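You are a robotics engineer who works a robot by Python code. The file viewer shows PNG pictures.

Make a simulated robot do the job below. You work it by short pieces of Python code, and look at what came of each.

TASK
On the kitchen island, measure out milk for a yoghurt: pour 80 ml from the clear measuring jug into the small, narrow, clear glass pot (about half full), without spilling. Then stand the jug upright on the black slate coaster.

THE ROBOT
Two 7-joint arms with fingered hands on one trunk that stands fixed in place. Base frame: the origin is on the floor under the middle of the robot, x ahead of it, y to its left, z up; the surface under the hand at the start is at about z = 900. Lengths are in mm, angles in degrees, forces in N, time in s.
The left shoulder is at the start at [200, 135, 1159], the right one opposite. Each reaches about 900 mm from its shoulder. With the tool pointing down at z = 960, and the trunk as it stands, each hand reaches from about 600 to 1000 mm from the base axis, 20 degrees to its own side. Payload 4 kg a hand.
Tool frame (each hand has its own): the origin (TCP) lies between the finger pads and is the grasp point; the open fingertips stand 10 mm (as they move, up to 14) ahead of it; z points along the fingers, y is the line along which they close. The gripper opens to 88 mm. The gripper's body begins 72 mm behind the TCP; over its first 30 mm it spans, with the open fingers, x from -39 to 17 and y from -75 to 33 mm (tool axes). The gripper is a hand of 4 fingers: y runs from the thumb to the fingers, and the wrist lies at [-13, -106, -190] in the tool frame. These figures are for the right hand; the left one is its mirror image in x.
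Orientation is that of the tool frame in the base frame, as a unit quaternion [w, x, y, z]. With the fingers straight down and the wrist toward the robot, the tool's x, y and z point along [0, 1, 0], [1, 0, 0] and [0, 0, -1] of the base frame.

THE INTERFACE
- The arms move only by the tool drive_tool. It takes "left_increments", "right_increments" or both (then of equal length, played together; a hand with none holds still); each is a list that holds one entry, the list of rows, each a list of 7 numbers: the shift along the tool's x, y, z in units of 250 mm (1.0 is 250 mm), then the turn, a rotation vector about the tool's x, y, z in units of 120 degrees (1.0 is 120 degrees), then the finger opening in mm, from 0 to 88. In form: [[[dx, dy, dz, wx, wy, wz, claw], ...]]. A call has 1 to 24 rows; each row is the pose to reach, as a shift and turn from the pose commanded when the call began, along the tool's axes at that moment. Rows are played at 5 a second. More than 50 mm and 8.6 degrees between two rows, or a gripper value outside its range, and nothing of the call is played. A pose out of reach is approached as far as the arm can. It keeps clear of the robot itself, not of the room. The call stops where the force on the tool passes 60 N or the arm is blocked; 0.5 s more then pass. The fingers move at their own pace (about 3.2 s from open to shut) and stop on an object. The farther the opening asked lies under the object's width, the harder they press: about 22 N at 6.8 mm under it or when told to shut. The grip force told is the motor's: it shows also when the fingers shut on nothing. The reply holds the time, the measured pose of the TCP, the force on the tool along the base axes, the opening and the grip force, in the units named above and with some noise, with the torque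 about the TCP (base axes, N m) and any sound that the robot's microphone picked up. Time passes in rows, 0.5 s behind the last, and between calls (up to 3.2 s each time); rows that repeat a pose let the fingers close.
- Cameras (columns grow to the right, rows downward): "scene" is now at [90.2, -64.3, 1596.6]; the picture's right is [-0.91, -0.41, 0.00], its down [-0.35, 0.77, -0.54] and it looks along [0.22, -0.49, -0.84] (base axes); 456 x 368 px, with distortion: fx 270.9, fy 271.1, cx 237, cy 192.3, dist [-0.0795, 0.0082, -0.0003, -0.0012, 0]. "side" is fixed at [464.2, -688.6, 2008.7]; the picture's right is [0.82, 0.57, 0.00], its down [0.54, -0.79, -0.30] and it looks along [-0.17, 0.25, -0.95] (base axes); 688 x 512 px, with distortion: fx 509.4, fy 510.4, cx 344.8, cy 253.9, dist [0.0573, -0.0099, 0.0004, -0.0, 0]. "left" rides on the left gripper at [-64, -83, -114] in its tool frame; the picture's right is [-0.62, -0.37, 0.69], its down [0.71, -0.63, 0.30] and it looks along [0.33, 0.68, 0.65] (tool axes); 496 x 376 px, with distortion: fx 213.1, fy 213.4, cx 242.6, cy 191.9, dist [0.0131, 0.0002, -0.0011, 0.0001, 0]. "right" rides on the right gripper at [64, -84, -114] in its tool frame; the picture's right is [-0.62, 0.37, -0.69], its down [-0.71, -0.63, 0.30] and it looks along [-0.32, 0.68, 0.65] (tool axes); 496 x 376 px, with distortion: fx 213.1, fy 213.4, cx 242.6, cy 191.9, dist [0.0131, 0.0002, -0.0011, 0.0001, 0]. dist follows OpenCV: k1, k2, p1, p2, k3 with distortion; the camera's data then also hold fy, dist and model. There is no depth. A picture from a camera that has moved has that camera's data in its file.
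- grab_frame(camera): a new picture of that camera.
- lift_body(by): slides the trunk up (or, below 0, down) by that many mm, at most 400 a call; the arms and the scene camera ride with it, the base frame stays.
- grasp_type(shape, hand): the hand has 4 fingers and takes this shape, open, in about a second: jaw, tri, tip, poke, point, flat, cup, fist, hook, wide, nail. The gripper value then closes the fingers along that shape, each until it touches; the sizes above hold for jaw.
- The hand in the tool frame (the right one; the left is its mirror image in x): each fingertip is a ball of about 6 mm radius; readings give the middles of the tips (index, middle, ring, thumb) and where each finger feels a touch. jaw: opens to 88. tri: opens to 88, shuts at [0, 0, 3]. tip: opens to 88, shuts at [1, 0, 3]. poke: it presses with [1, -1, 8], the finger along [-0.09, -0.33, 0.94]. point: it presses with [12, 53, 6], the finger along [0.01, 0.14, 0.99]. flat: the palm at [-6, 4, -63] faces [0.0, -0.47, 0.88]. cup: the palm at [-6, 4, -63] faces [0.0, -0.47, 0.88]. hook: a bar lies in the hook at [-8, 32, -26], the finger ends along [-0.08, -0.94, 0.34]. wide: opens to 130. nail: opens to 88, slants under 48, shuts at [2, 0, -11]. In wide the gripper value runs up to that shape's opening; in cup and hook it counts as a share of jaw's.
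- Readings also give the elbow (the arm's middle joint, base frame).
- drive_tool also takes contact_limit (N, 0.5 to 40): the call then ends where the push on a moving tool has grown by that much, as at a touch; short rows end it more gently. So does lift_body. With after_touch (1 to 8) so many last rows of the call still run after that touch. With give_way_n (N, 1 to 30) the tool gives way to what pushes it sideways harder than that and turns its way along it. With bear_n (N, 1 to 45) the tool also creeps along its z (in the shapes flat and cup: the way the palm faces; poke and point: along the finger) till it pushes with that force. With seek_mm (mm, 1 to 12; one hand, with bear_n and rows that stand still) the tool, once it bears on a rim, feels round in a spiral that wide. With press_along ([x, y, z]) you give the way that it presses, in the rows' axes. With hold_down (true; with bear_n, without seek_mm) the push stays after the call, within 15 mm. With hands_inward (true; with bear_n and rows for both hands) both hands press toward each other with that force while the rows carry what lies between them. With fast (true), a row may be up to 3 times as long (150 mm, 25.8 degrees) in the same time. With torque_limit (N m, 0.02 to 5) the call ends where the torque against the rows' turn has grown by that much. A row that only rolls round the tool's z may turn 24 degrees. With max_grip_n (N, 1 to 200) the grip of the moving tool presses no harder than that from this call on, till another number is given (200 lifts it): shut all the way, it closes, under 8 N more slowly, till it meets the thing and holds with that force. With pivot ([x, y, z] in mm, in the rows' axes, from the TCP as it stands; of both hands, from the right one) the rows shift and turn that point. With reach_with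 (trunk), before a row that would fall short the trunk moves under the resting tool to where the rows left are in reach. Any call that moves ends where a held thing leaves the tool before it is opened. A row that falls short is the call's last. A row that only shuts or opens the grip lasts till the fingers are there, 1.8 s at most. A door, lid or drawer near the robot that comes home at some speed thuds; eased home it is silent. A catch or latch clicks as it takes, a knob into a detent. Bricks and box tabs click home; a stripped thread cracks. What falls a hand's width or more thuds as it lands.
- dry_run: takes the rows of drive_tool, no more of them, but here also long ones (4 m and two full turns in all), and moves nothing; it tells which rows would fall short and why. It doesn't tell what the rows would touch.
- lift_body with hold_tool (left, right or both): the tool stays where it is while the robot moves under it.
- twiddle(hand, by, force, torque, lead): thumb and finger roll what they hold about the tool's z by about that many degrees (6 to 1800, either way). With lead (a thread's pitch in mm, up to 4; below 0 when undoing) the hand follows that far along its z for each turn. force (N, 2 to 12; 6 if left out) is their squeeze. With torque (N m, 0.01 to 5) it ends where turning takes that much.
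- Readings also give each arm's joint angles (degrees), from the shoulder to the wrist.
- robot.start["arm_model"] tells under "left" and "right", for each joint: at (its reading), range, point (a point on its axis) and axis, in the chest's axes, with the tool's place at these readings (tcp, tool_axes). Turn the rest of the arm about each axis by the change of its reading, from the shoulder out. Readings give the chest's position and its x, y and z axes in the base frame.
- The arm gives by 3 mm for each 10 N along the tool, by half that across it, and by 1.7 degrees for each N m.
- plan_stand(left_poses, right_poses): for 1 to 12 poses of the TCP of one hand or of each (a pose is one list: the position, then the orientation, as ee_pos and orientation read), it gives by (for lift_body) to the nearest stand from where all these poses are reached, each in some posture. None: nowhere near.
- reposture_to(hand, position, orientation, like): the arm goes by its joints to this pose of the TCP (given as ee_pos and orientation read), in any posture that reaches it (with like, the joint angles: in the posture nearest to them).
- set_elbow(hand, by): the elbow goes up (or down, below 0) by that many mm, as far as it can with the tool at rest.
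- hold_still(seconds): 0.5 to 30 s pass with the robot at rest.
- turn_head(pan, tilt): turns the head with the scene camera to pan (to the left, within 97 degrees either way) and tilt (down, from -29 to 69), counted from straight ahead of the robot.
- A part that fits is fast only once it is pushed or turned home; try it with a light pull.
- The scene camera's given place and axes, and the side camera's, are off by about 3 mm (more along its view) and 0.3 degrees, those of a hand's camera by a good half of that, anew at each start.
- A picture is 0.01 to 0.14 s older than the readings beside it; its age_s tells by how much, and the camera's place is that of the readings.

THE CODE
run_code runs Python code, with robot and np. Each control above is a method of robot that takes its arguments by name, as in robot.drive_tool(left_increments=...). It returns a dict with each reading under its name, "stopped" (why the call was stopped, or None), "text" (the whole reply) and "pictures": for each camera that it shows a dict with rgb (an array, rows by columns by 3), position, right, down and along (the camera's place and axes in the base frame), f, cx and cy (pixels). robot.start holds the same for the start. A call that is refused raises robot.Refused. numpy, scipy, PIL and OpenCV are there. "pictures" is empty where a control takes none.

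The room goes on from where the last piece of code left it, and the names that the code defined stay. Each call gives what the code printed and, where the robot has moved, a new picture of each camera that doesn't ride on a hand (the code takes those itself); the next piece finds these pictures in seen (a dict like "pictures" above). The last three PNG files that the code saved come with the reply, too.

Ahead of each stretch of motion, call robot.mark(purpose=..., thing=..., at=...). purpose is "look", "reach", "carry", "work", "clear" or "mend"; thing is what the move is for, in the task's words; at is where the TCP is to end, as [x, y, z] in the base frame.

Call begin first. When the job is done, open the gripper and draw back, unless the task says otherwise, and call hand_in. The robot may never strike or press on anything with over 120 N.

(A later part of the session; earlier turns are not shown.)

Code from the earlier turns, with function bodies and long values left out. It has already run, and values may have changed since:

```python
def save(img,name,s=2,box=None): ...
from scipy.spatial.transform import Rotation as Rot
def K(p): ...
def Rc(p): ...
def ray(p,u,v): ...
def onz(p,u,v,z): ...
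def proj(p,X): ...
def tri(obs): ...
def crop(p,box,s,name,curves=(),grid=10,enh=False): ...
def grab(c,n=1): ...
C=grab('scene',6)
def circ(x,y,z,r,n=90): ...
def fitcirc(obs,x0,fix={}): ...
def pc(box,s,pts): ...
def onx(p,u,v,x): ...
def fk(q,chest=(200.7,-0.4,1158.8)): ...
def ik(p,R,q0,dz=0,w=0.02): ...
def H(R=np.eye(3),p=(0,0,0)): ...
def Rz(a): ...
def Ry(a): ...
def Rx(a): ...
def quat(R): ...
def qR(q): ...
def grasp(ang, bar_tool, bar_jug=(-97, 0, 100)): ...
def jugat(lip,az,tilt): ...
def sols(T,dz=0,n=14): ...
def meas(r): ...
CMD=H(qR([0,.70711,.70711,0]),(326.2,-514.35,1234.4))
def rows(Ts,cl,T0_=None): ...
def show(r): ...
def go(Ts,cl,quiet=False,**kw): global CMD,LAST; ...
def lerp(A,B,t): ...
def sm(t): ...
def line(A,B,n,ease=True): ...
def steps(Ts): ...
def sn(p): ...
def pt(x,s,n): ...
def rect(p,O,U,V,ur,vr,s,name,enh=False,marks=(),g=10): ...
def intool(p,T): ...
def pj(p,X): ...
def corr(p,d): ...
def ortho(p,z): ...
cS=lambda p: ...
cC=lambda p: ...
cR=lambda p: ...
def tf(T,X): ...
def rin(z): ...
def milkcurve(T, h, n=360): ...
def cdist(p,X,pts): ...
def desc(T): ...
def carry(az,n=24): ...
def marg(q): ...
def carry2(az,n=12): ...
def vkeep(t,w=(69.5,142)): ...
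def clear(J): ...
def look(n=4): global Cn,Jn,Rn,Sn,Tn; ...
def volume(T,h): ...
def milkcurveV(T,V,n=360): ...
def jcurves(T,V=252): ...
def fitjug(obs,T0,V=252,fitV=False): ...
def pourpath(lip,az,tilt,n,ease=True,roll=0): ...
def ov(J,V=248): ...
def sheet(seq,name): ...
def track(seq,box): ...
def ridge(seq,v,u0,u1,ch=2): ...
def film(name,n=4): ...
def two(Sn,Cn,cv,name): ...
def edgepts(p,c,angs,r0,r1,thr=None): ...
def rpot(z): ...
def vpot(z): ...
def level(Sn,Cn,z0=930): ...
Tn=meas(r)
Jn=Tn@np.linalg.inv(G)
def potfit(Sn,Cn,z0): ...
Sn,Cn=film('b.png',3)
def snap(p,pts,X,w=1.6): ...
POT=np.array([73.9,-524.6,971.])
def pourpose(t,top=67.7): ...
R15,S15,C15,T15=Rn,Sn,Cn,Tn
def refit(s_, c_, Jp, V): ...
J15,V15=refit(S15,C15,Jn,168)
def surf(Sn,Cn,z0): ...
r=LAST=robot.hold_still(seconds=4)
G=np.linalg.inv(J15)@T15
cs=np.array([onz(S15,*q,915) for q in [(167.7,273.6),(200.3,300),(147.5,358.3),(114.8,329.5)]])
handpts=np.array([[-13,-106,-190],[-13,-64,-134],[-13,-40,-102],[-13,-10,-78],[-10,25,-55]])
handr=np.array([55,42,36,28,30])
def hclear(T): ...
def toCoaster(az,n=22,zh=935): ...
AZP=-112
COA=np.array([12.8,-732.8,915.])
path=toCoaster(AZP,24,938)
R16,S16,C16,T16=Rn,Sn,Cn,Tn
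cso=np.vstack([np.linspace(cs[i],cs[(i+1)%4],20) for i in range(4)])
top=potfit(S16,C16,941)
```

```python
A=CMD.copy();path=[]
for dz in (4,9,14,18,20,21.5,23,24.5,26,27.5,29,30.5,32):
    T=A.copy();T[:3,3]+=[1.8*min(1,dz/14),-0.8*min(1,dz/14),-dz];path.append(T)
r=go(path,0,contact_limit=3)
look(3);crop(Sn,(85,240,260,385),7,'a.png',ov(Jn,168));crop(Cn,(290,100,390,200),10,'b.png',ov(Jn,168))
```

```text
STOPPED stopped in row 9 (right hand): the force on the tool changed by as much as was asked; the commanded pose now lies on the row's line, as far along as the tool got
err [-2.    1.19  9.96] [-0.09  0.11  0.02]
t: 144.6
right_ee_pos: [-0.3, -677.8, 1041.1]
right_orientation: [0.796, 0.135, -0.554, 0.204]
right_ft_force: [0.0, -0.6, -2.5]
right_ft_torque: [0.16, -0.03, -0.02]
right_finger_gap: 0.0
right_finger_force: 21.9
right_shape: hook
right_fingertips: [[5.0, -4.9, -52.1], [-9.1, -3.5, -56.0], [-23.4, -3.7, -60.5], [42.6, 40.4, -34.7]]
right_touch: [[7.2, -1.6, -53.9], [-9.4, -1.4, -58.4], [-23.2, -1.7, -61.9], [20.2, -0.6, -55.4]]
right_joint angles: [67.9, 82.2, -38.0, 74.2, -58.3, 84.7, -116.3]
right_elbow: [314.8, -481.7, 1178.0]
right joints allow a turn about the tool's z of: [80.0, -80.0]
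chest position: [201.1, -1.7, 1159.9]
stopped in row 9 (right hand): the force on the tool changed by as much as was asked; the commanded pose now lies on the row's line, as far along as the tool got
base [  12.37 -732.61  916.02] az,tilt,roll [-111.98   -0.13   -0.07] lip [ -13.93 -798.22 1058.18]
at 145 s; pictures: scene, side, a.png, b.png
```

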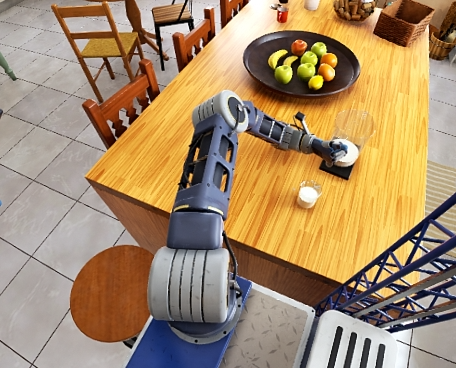

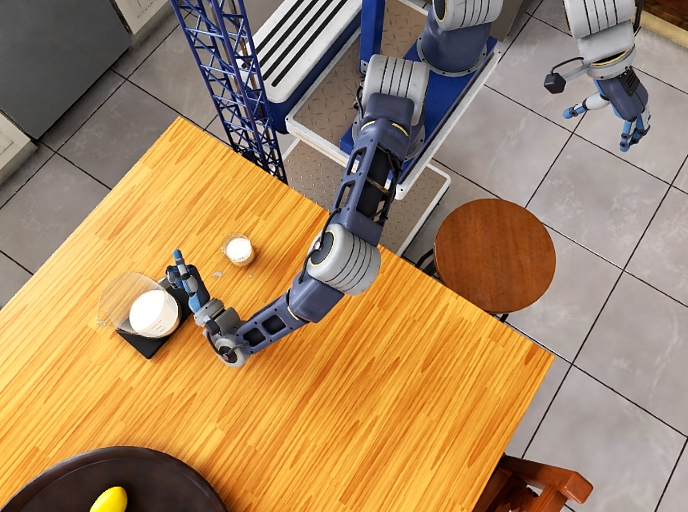

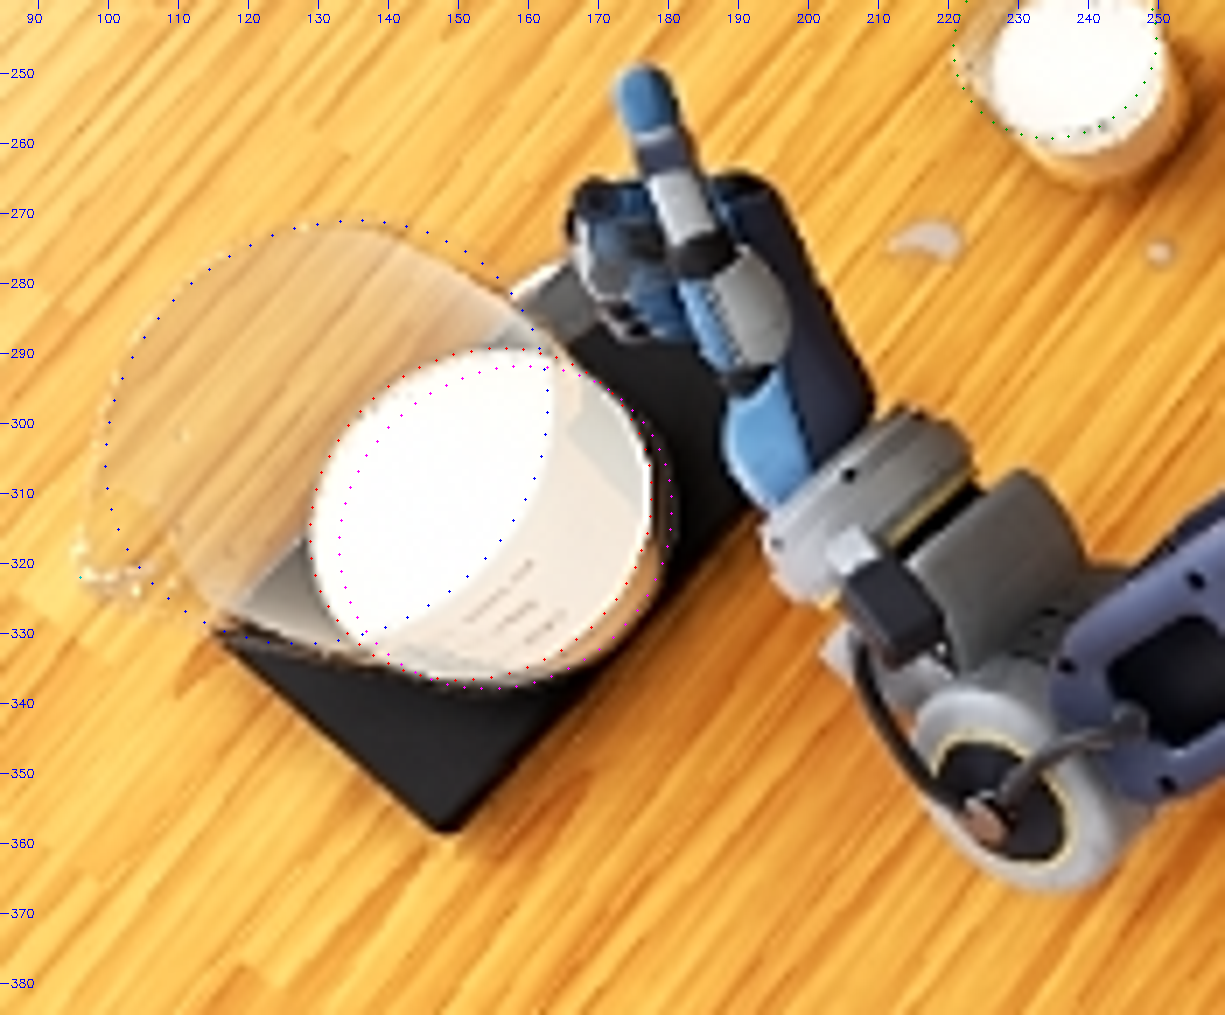

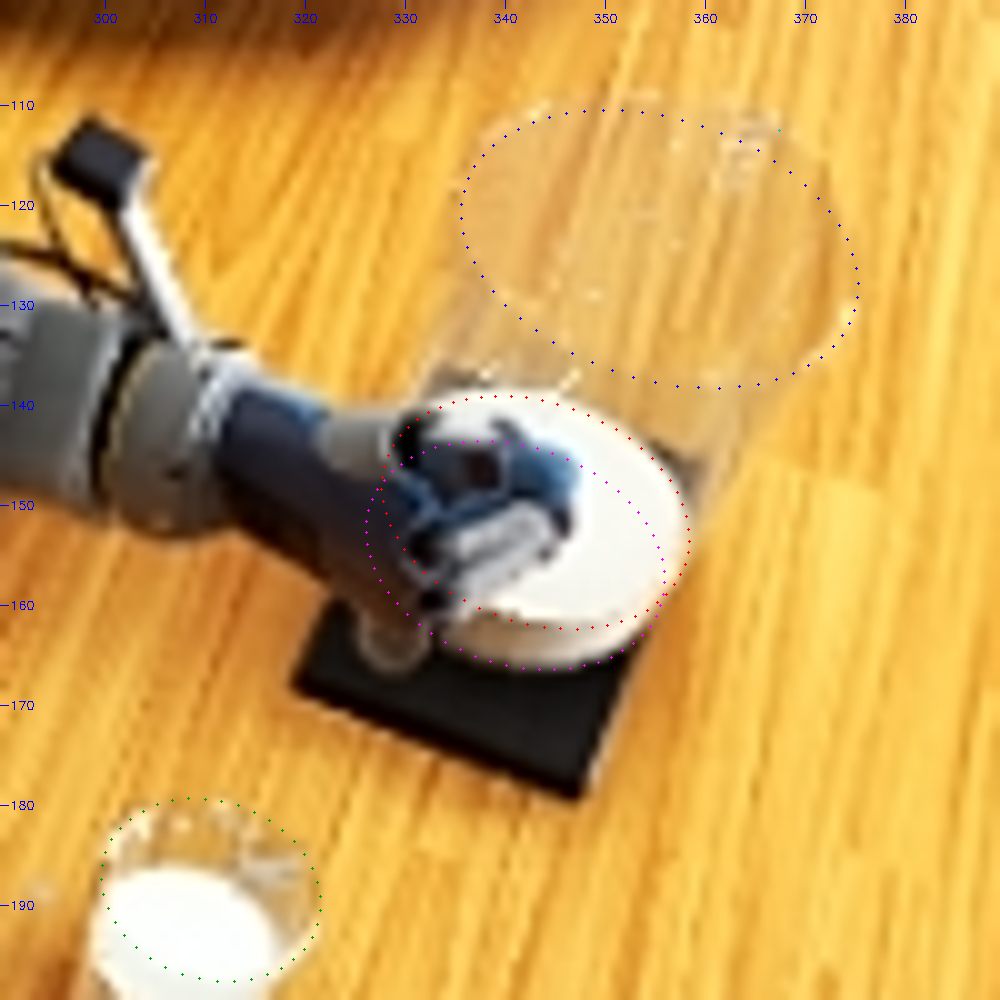

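```python
z=CMD[2,3];CMD=path[-1].copy();CMD[2,3]=z
B_=CMD.copy();B_[2,3]-=1.5
r=go([lerp(CMD,B_,.5),B_,B_],0,quiet=True);print(r['right_ft_force'],r.get('right_mean force'),r['right_ft_torque'])
robot.mark(purpose="clear",thing="clear measuring jug",at=B_[:3,3].round().tolist())
r=go([B_]*16,list(np.linspace(8,88,14))+[88,88])
JS=H(Rz(AZP),(12.4,-732.6,915))
print('tips in jug',tf(np.linalg.inv(JS)@meas(r),r['right_fingertips']))
look(3);crop(Sn,(85,240,260,385),7,'a.png',ov(JS,168));crop(Cn,(290,100,390,200),10,'b.png',ov(JS,168))
```

```text
err [-1.6   1.19  1.  ] [-0.09  0.11  0.02]
[-0.3, 0.8, 0.3] None [0.2, -0.11, 0.01]
err [-0.8   2.19  0.9 ] [ 0.04 -0.02  0.09]
t: 149.5
right_ee_pos: [0.9, -676.8, 1040.5]
right_orientation: [0.795, 0.136, -0.555, 0.204]
right_ft_force: [0.5, 1.1, 1.1]
right_mean force: [0.47, 0.69, 0.07]
right_ft_torque: [0.04, -0.02, 0.0]
right_finger_gap: 39.6
right_finger_force: 0.1
right_shape: hook
right_fingertips: [[6.0, 27.8, -14.9], [-8.4, 30.7, -8.8], [-24.6, 26.7, -13.6], [42.7, 39.1, -35.2]]
right_joint angles: [67.8, 82.1, -37.9, 74.3, -58.3, 84.6, -116.4]
right_elbow: [315.9, -477.4, 1180.2]
right joints allow a turn about the tool's z of: [80.0, -80.0]
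chest position: [201.1, -1.5, 1160.0]
tips in jug [[ -77.53  -42.74  125.67]
 [ -71.05  -51.72  114.26]
 [ -67.52  -49.22   97.44]
 [-109.39  -31.4   152.93]]
base [  13.92 -731.31  915.33] az,tilt,roll [-111.91    0.04    0.  ] lip [ -12.62 -797.27 1057.28]
at 150 s; pictures: scene, side, a.png, b.png
```

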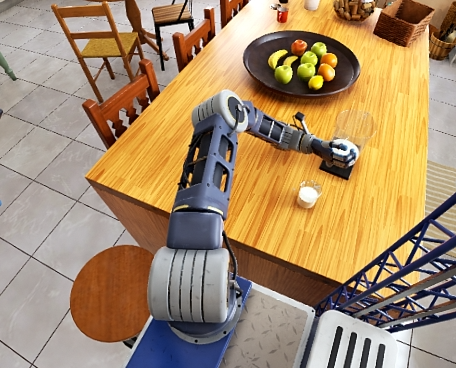

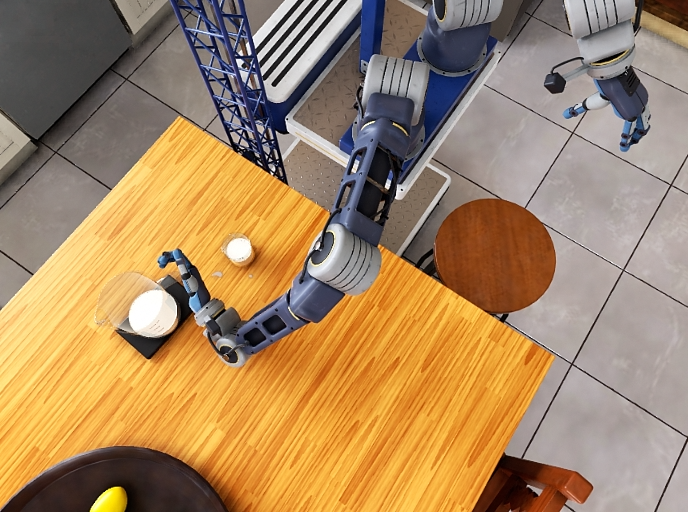

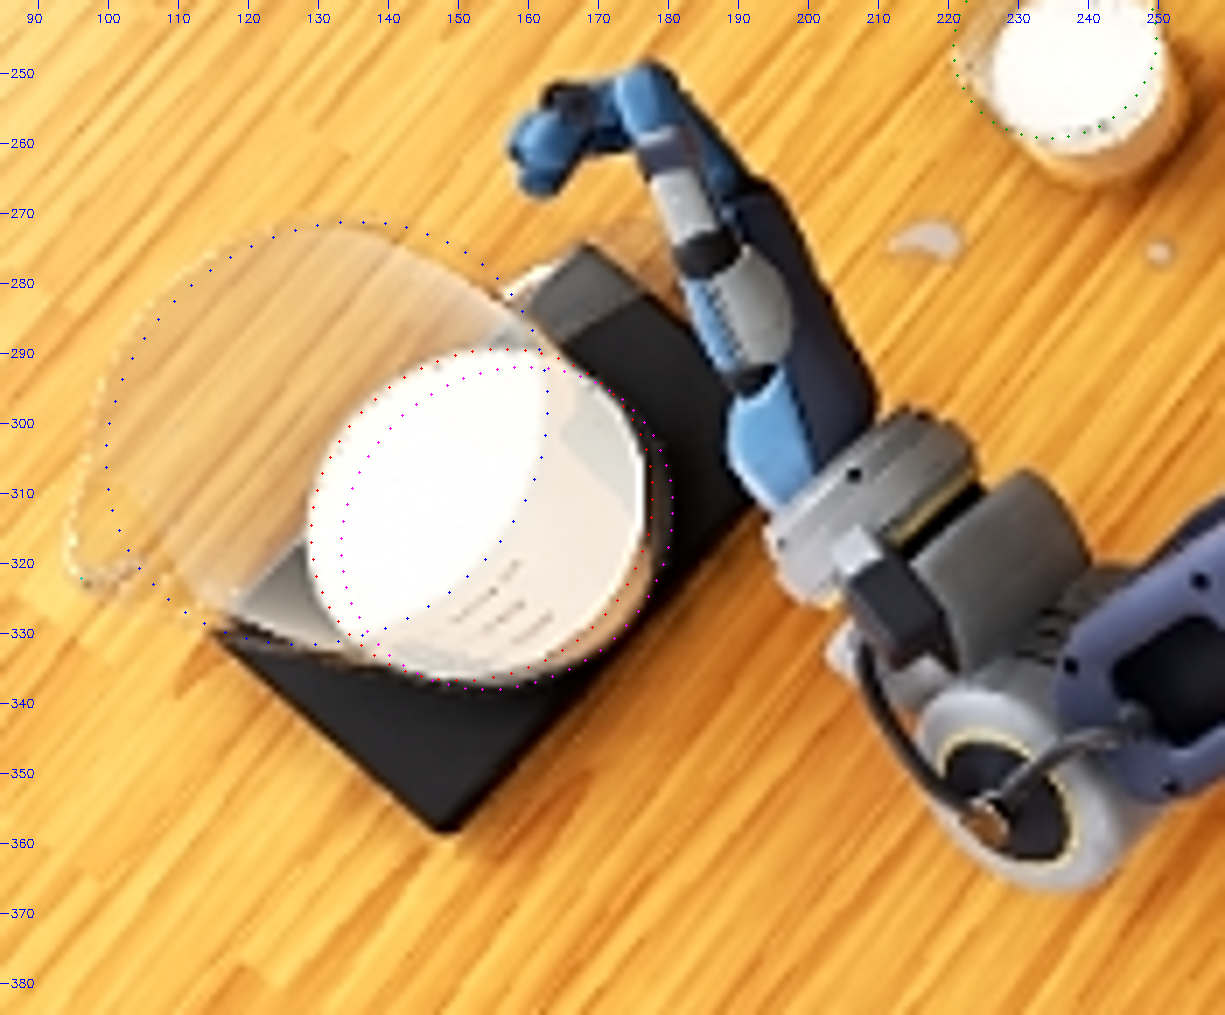

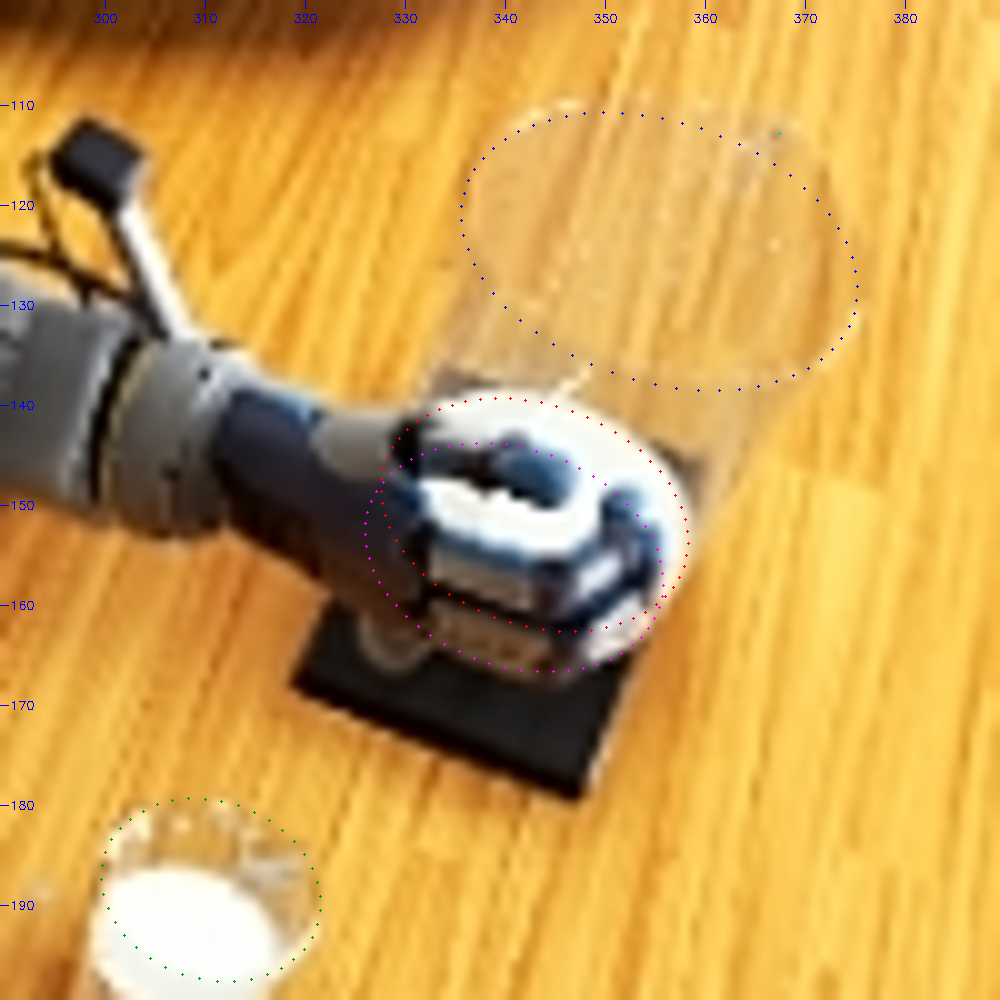

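```python
A=CMD.copy();path=[]
for i in range(13):
    s=sm((i+1)/13);d=2*s*(1-s)*np.array([-60,0,5.])+s*s*np.array([-75,0,170.])
    T=A.copy();T[:3,3]+=Rz(AZP)@d;path.append(T)
print(np.min([hclear(T) for T in path],0),steps(path))
dr=robot.dry_run(right_increments=rows(path,88))['text'];print(dr)
assert dr.startswith('every row') and np.min([hclear(T)[1] for T in path])>25
robot.mark(purpose="clear",thing="clear measuring jug",at=path[-1][:3,3].round().tolist())
r=go(path,88)
look(4);crop(Sn,(85,200,330,385),5,'a.png',ov(JS,168)[:3]);crop(Cn,(250,95,390,230),8,'b.png',ov(JS,168)[:3]);save(Rn['rgb'],'c.png',2)
print(surf(Sn,Cn,941))
```

```text
[ 7.7 49.5] (np.float64(25.774233911978058), np.float64(0.0))
every row is in reach
right fingertips at the last pose, as now bent (base frame): [[29.0, -576.0, 1209.0], [19.0, -578.0, 1197.0], [20.0, -584.0, 1181.0], [52.0, -550.0, 1235.0]]
err [-0.6   1.15 -0.7 ] [-0.05 -0.04  0.02]
t: 152.5
right_ee_pos: [29.2, -608.3, 1208.9]
right_orientation: [0.795, 0.135, -0.555, 0.204]
right_ft_force: [0.4, -0.8, -0.4]
right_ft_torque: [-0.01, -0.04, -0.01]
right_finger_gap: 39.6
right_finger_force: 0.1
right_shape: hook
right_fingertips: [[6.0, 27.8, -14.9], [-8.4, 30.7, -8.8], [-24.6, 26.7, -13.6], [42.7, 39.1, -35.2]]
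right_joint angles: [54.5, 56.7, -45.8, 102.1, -65.5, 81.7, -117.5]
right_elbow: [362.8, -408.1, 1336.8]
right joints allow a turn about the tool's z of: [250.0, -170.0]
chest position: [201.1, -1.5, 1160.0]
base [  42.21 -663.02 1083.82] az,tilt,roll [-111.98   -0.03    0.06] lip [  15.54 -728.73 1225.86]
[941.6 939.9 941.3 940.8]
at 153 s; pictures: scene, side, a.png, b.png, c.png
```

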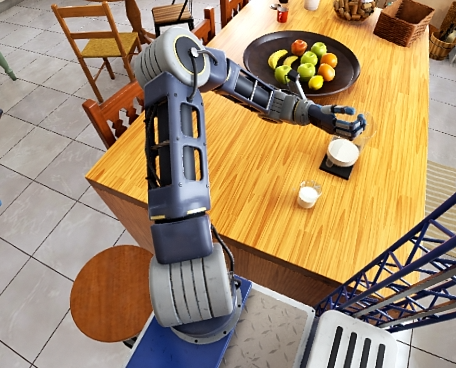

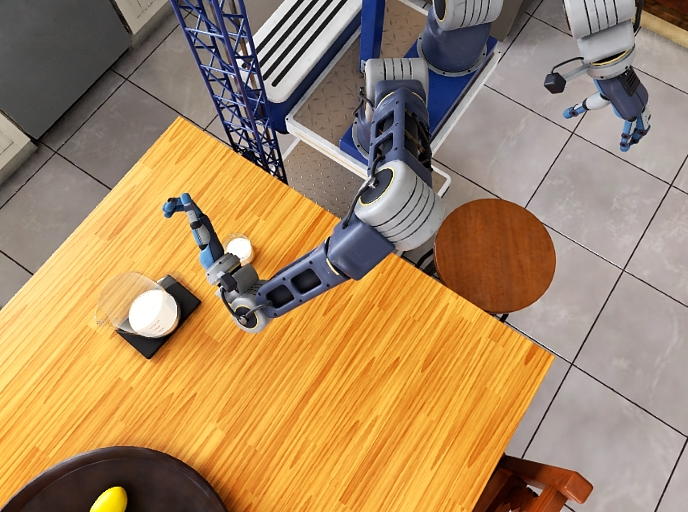

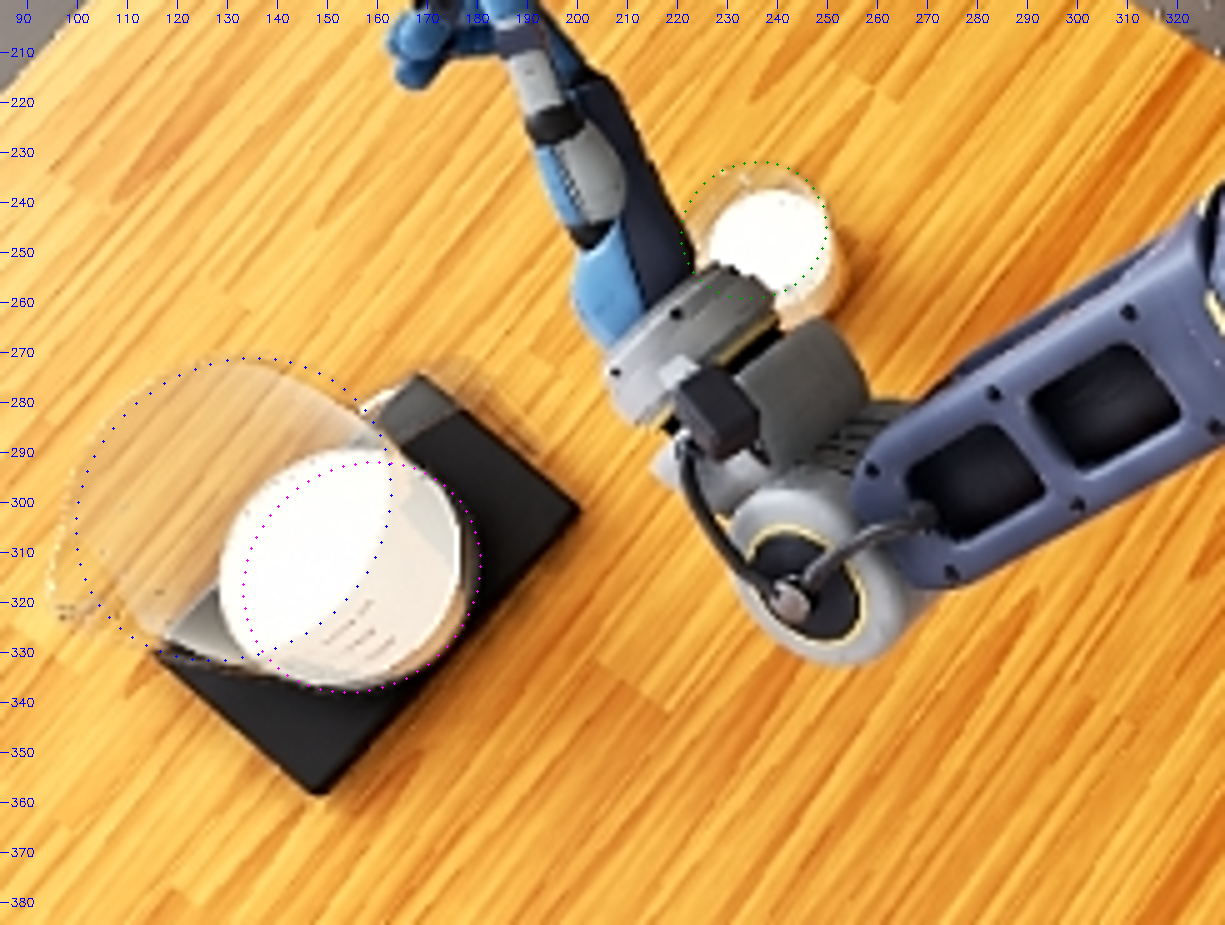

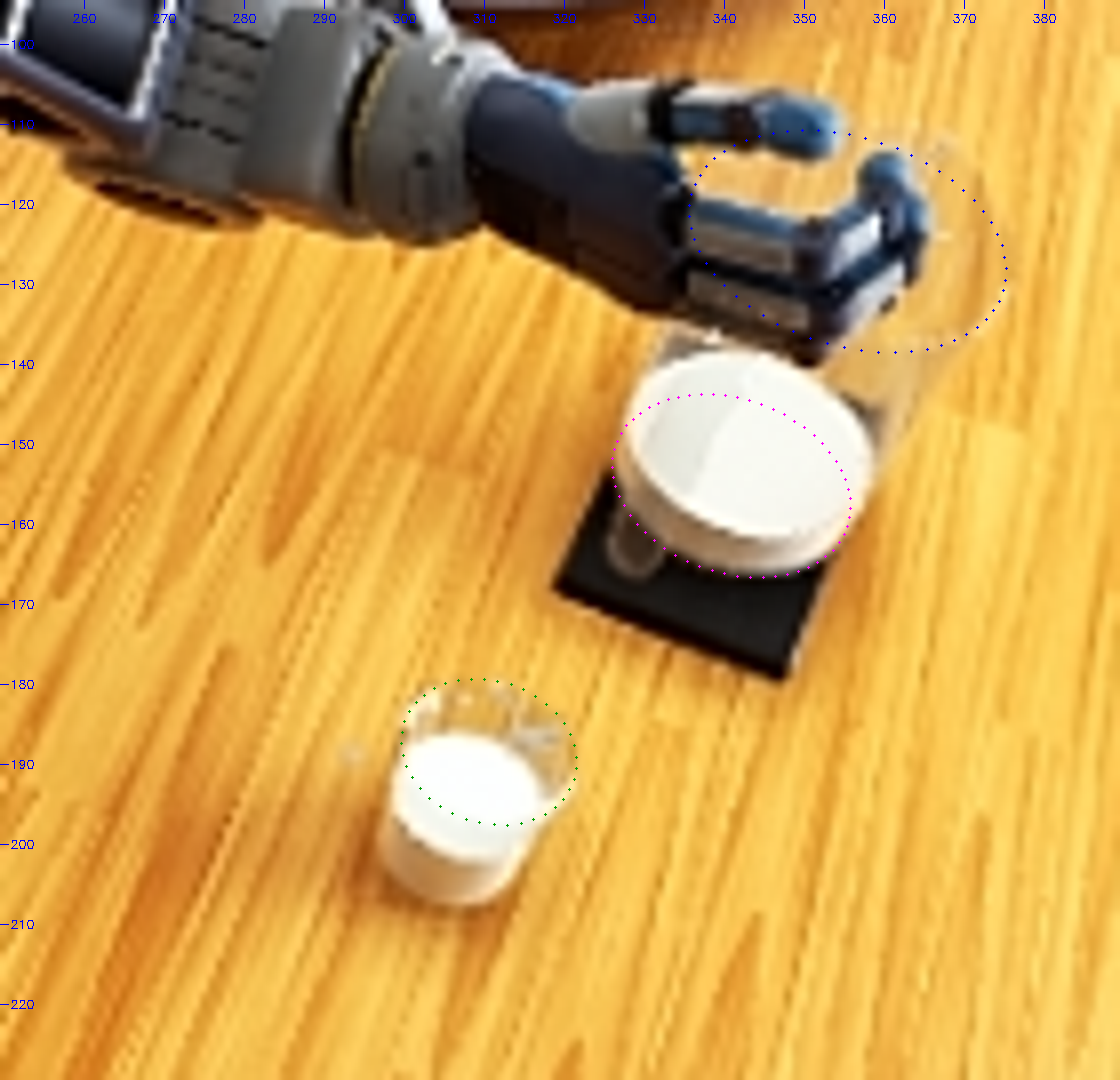

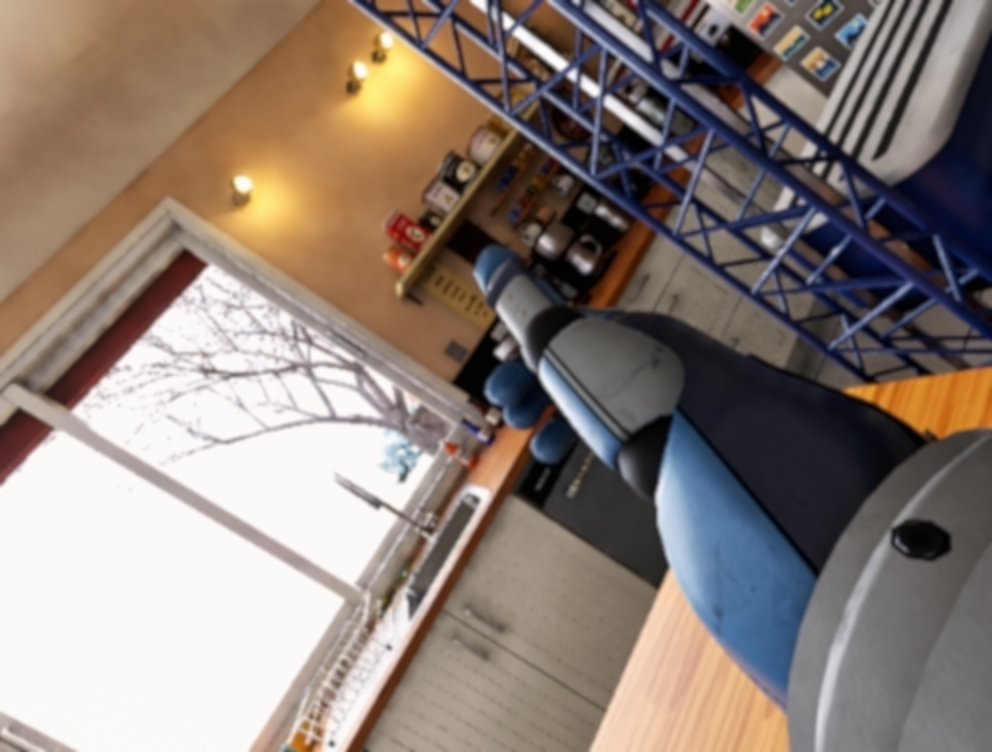

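Request:
hand_in()

```text
Handed in.
```

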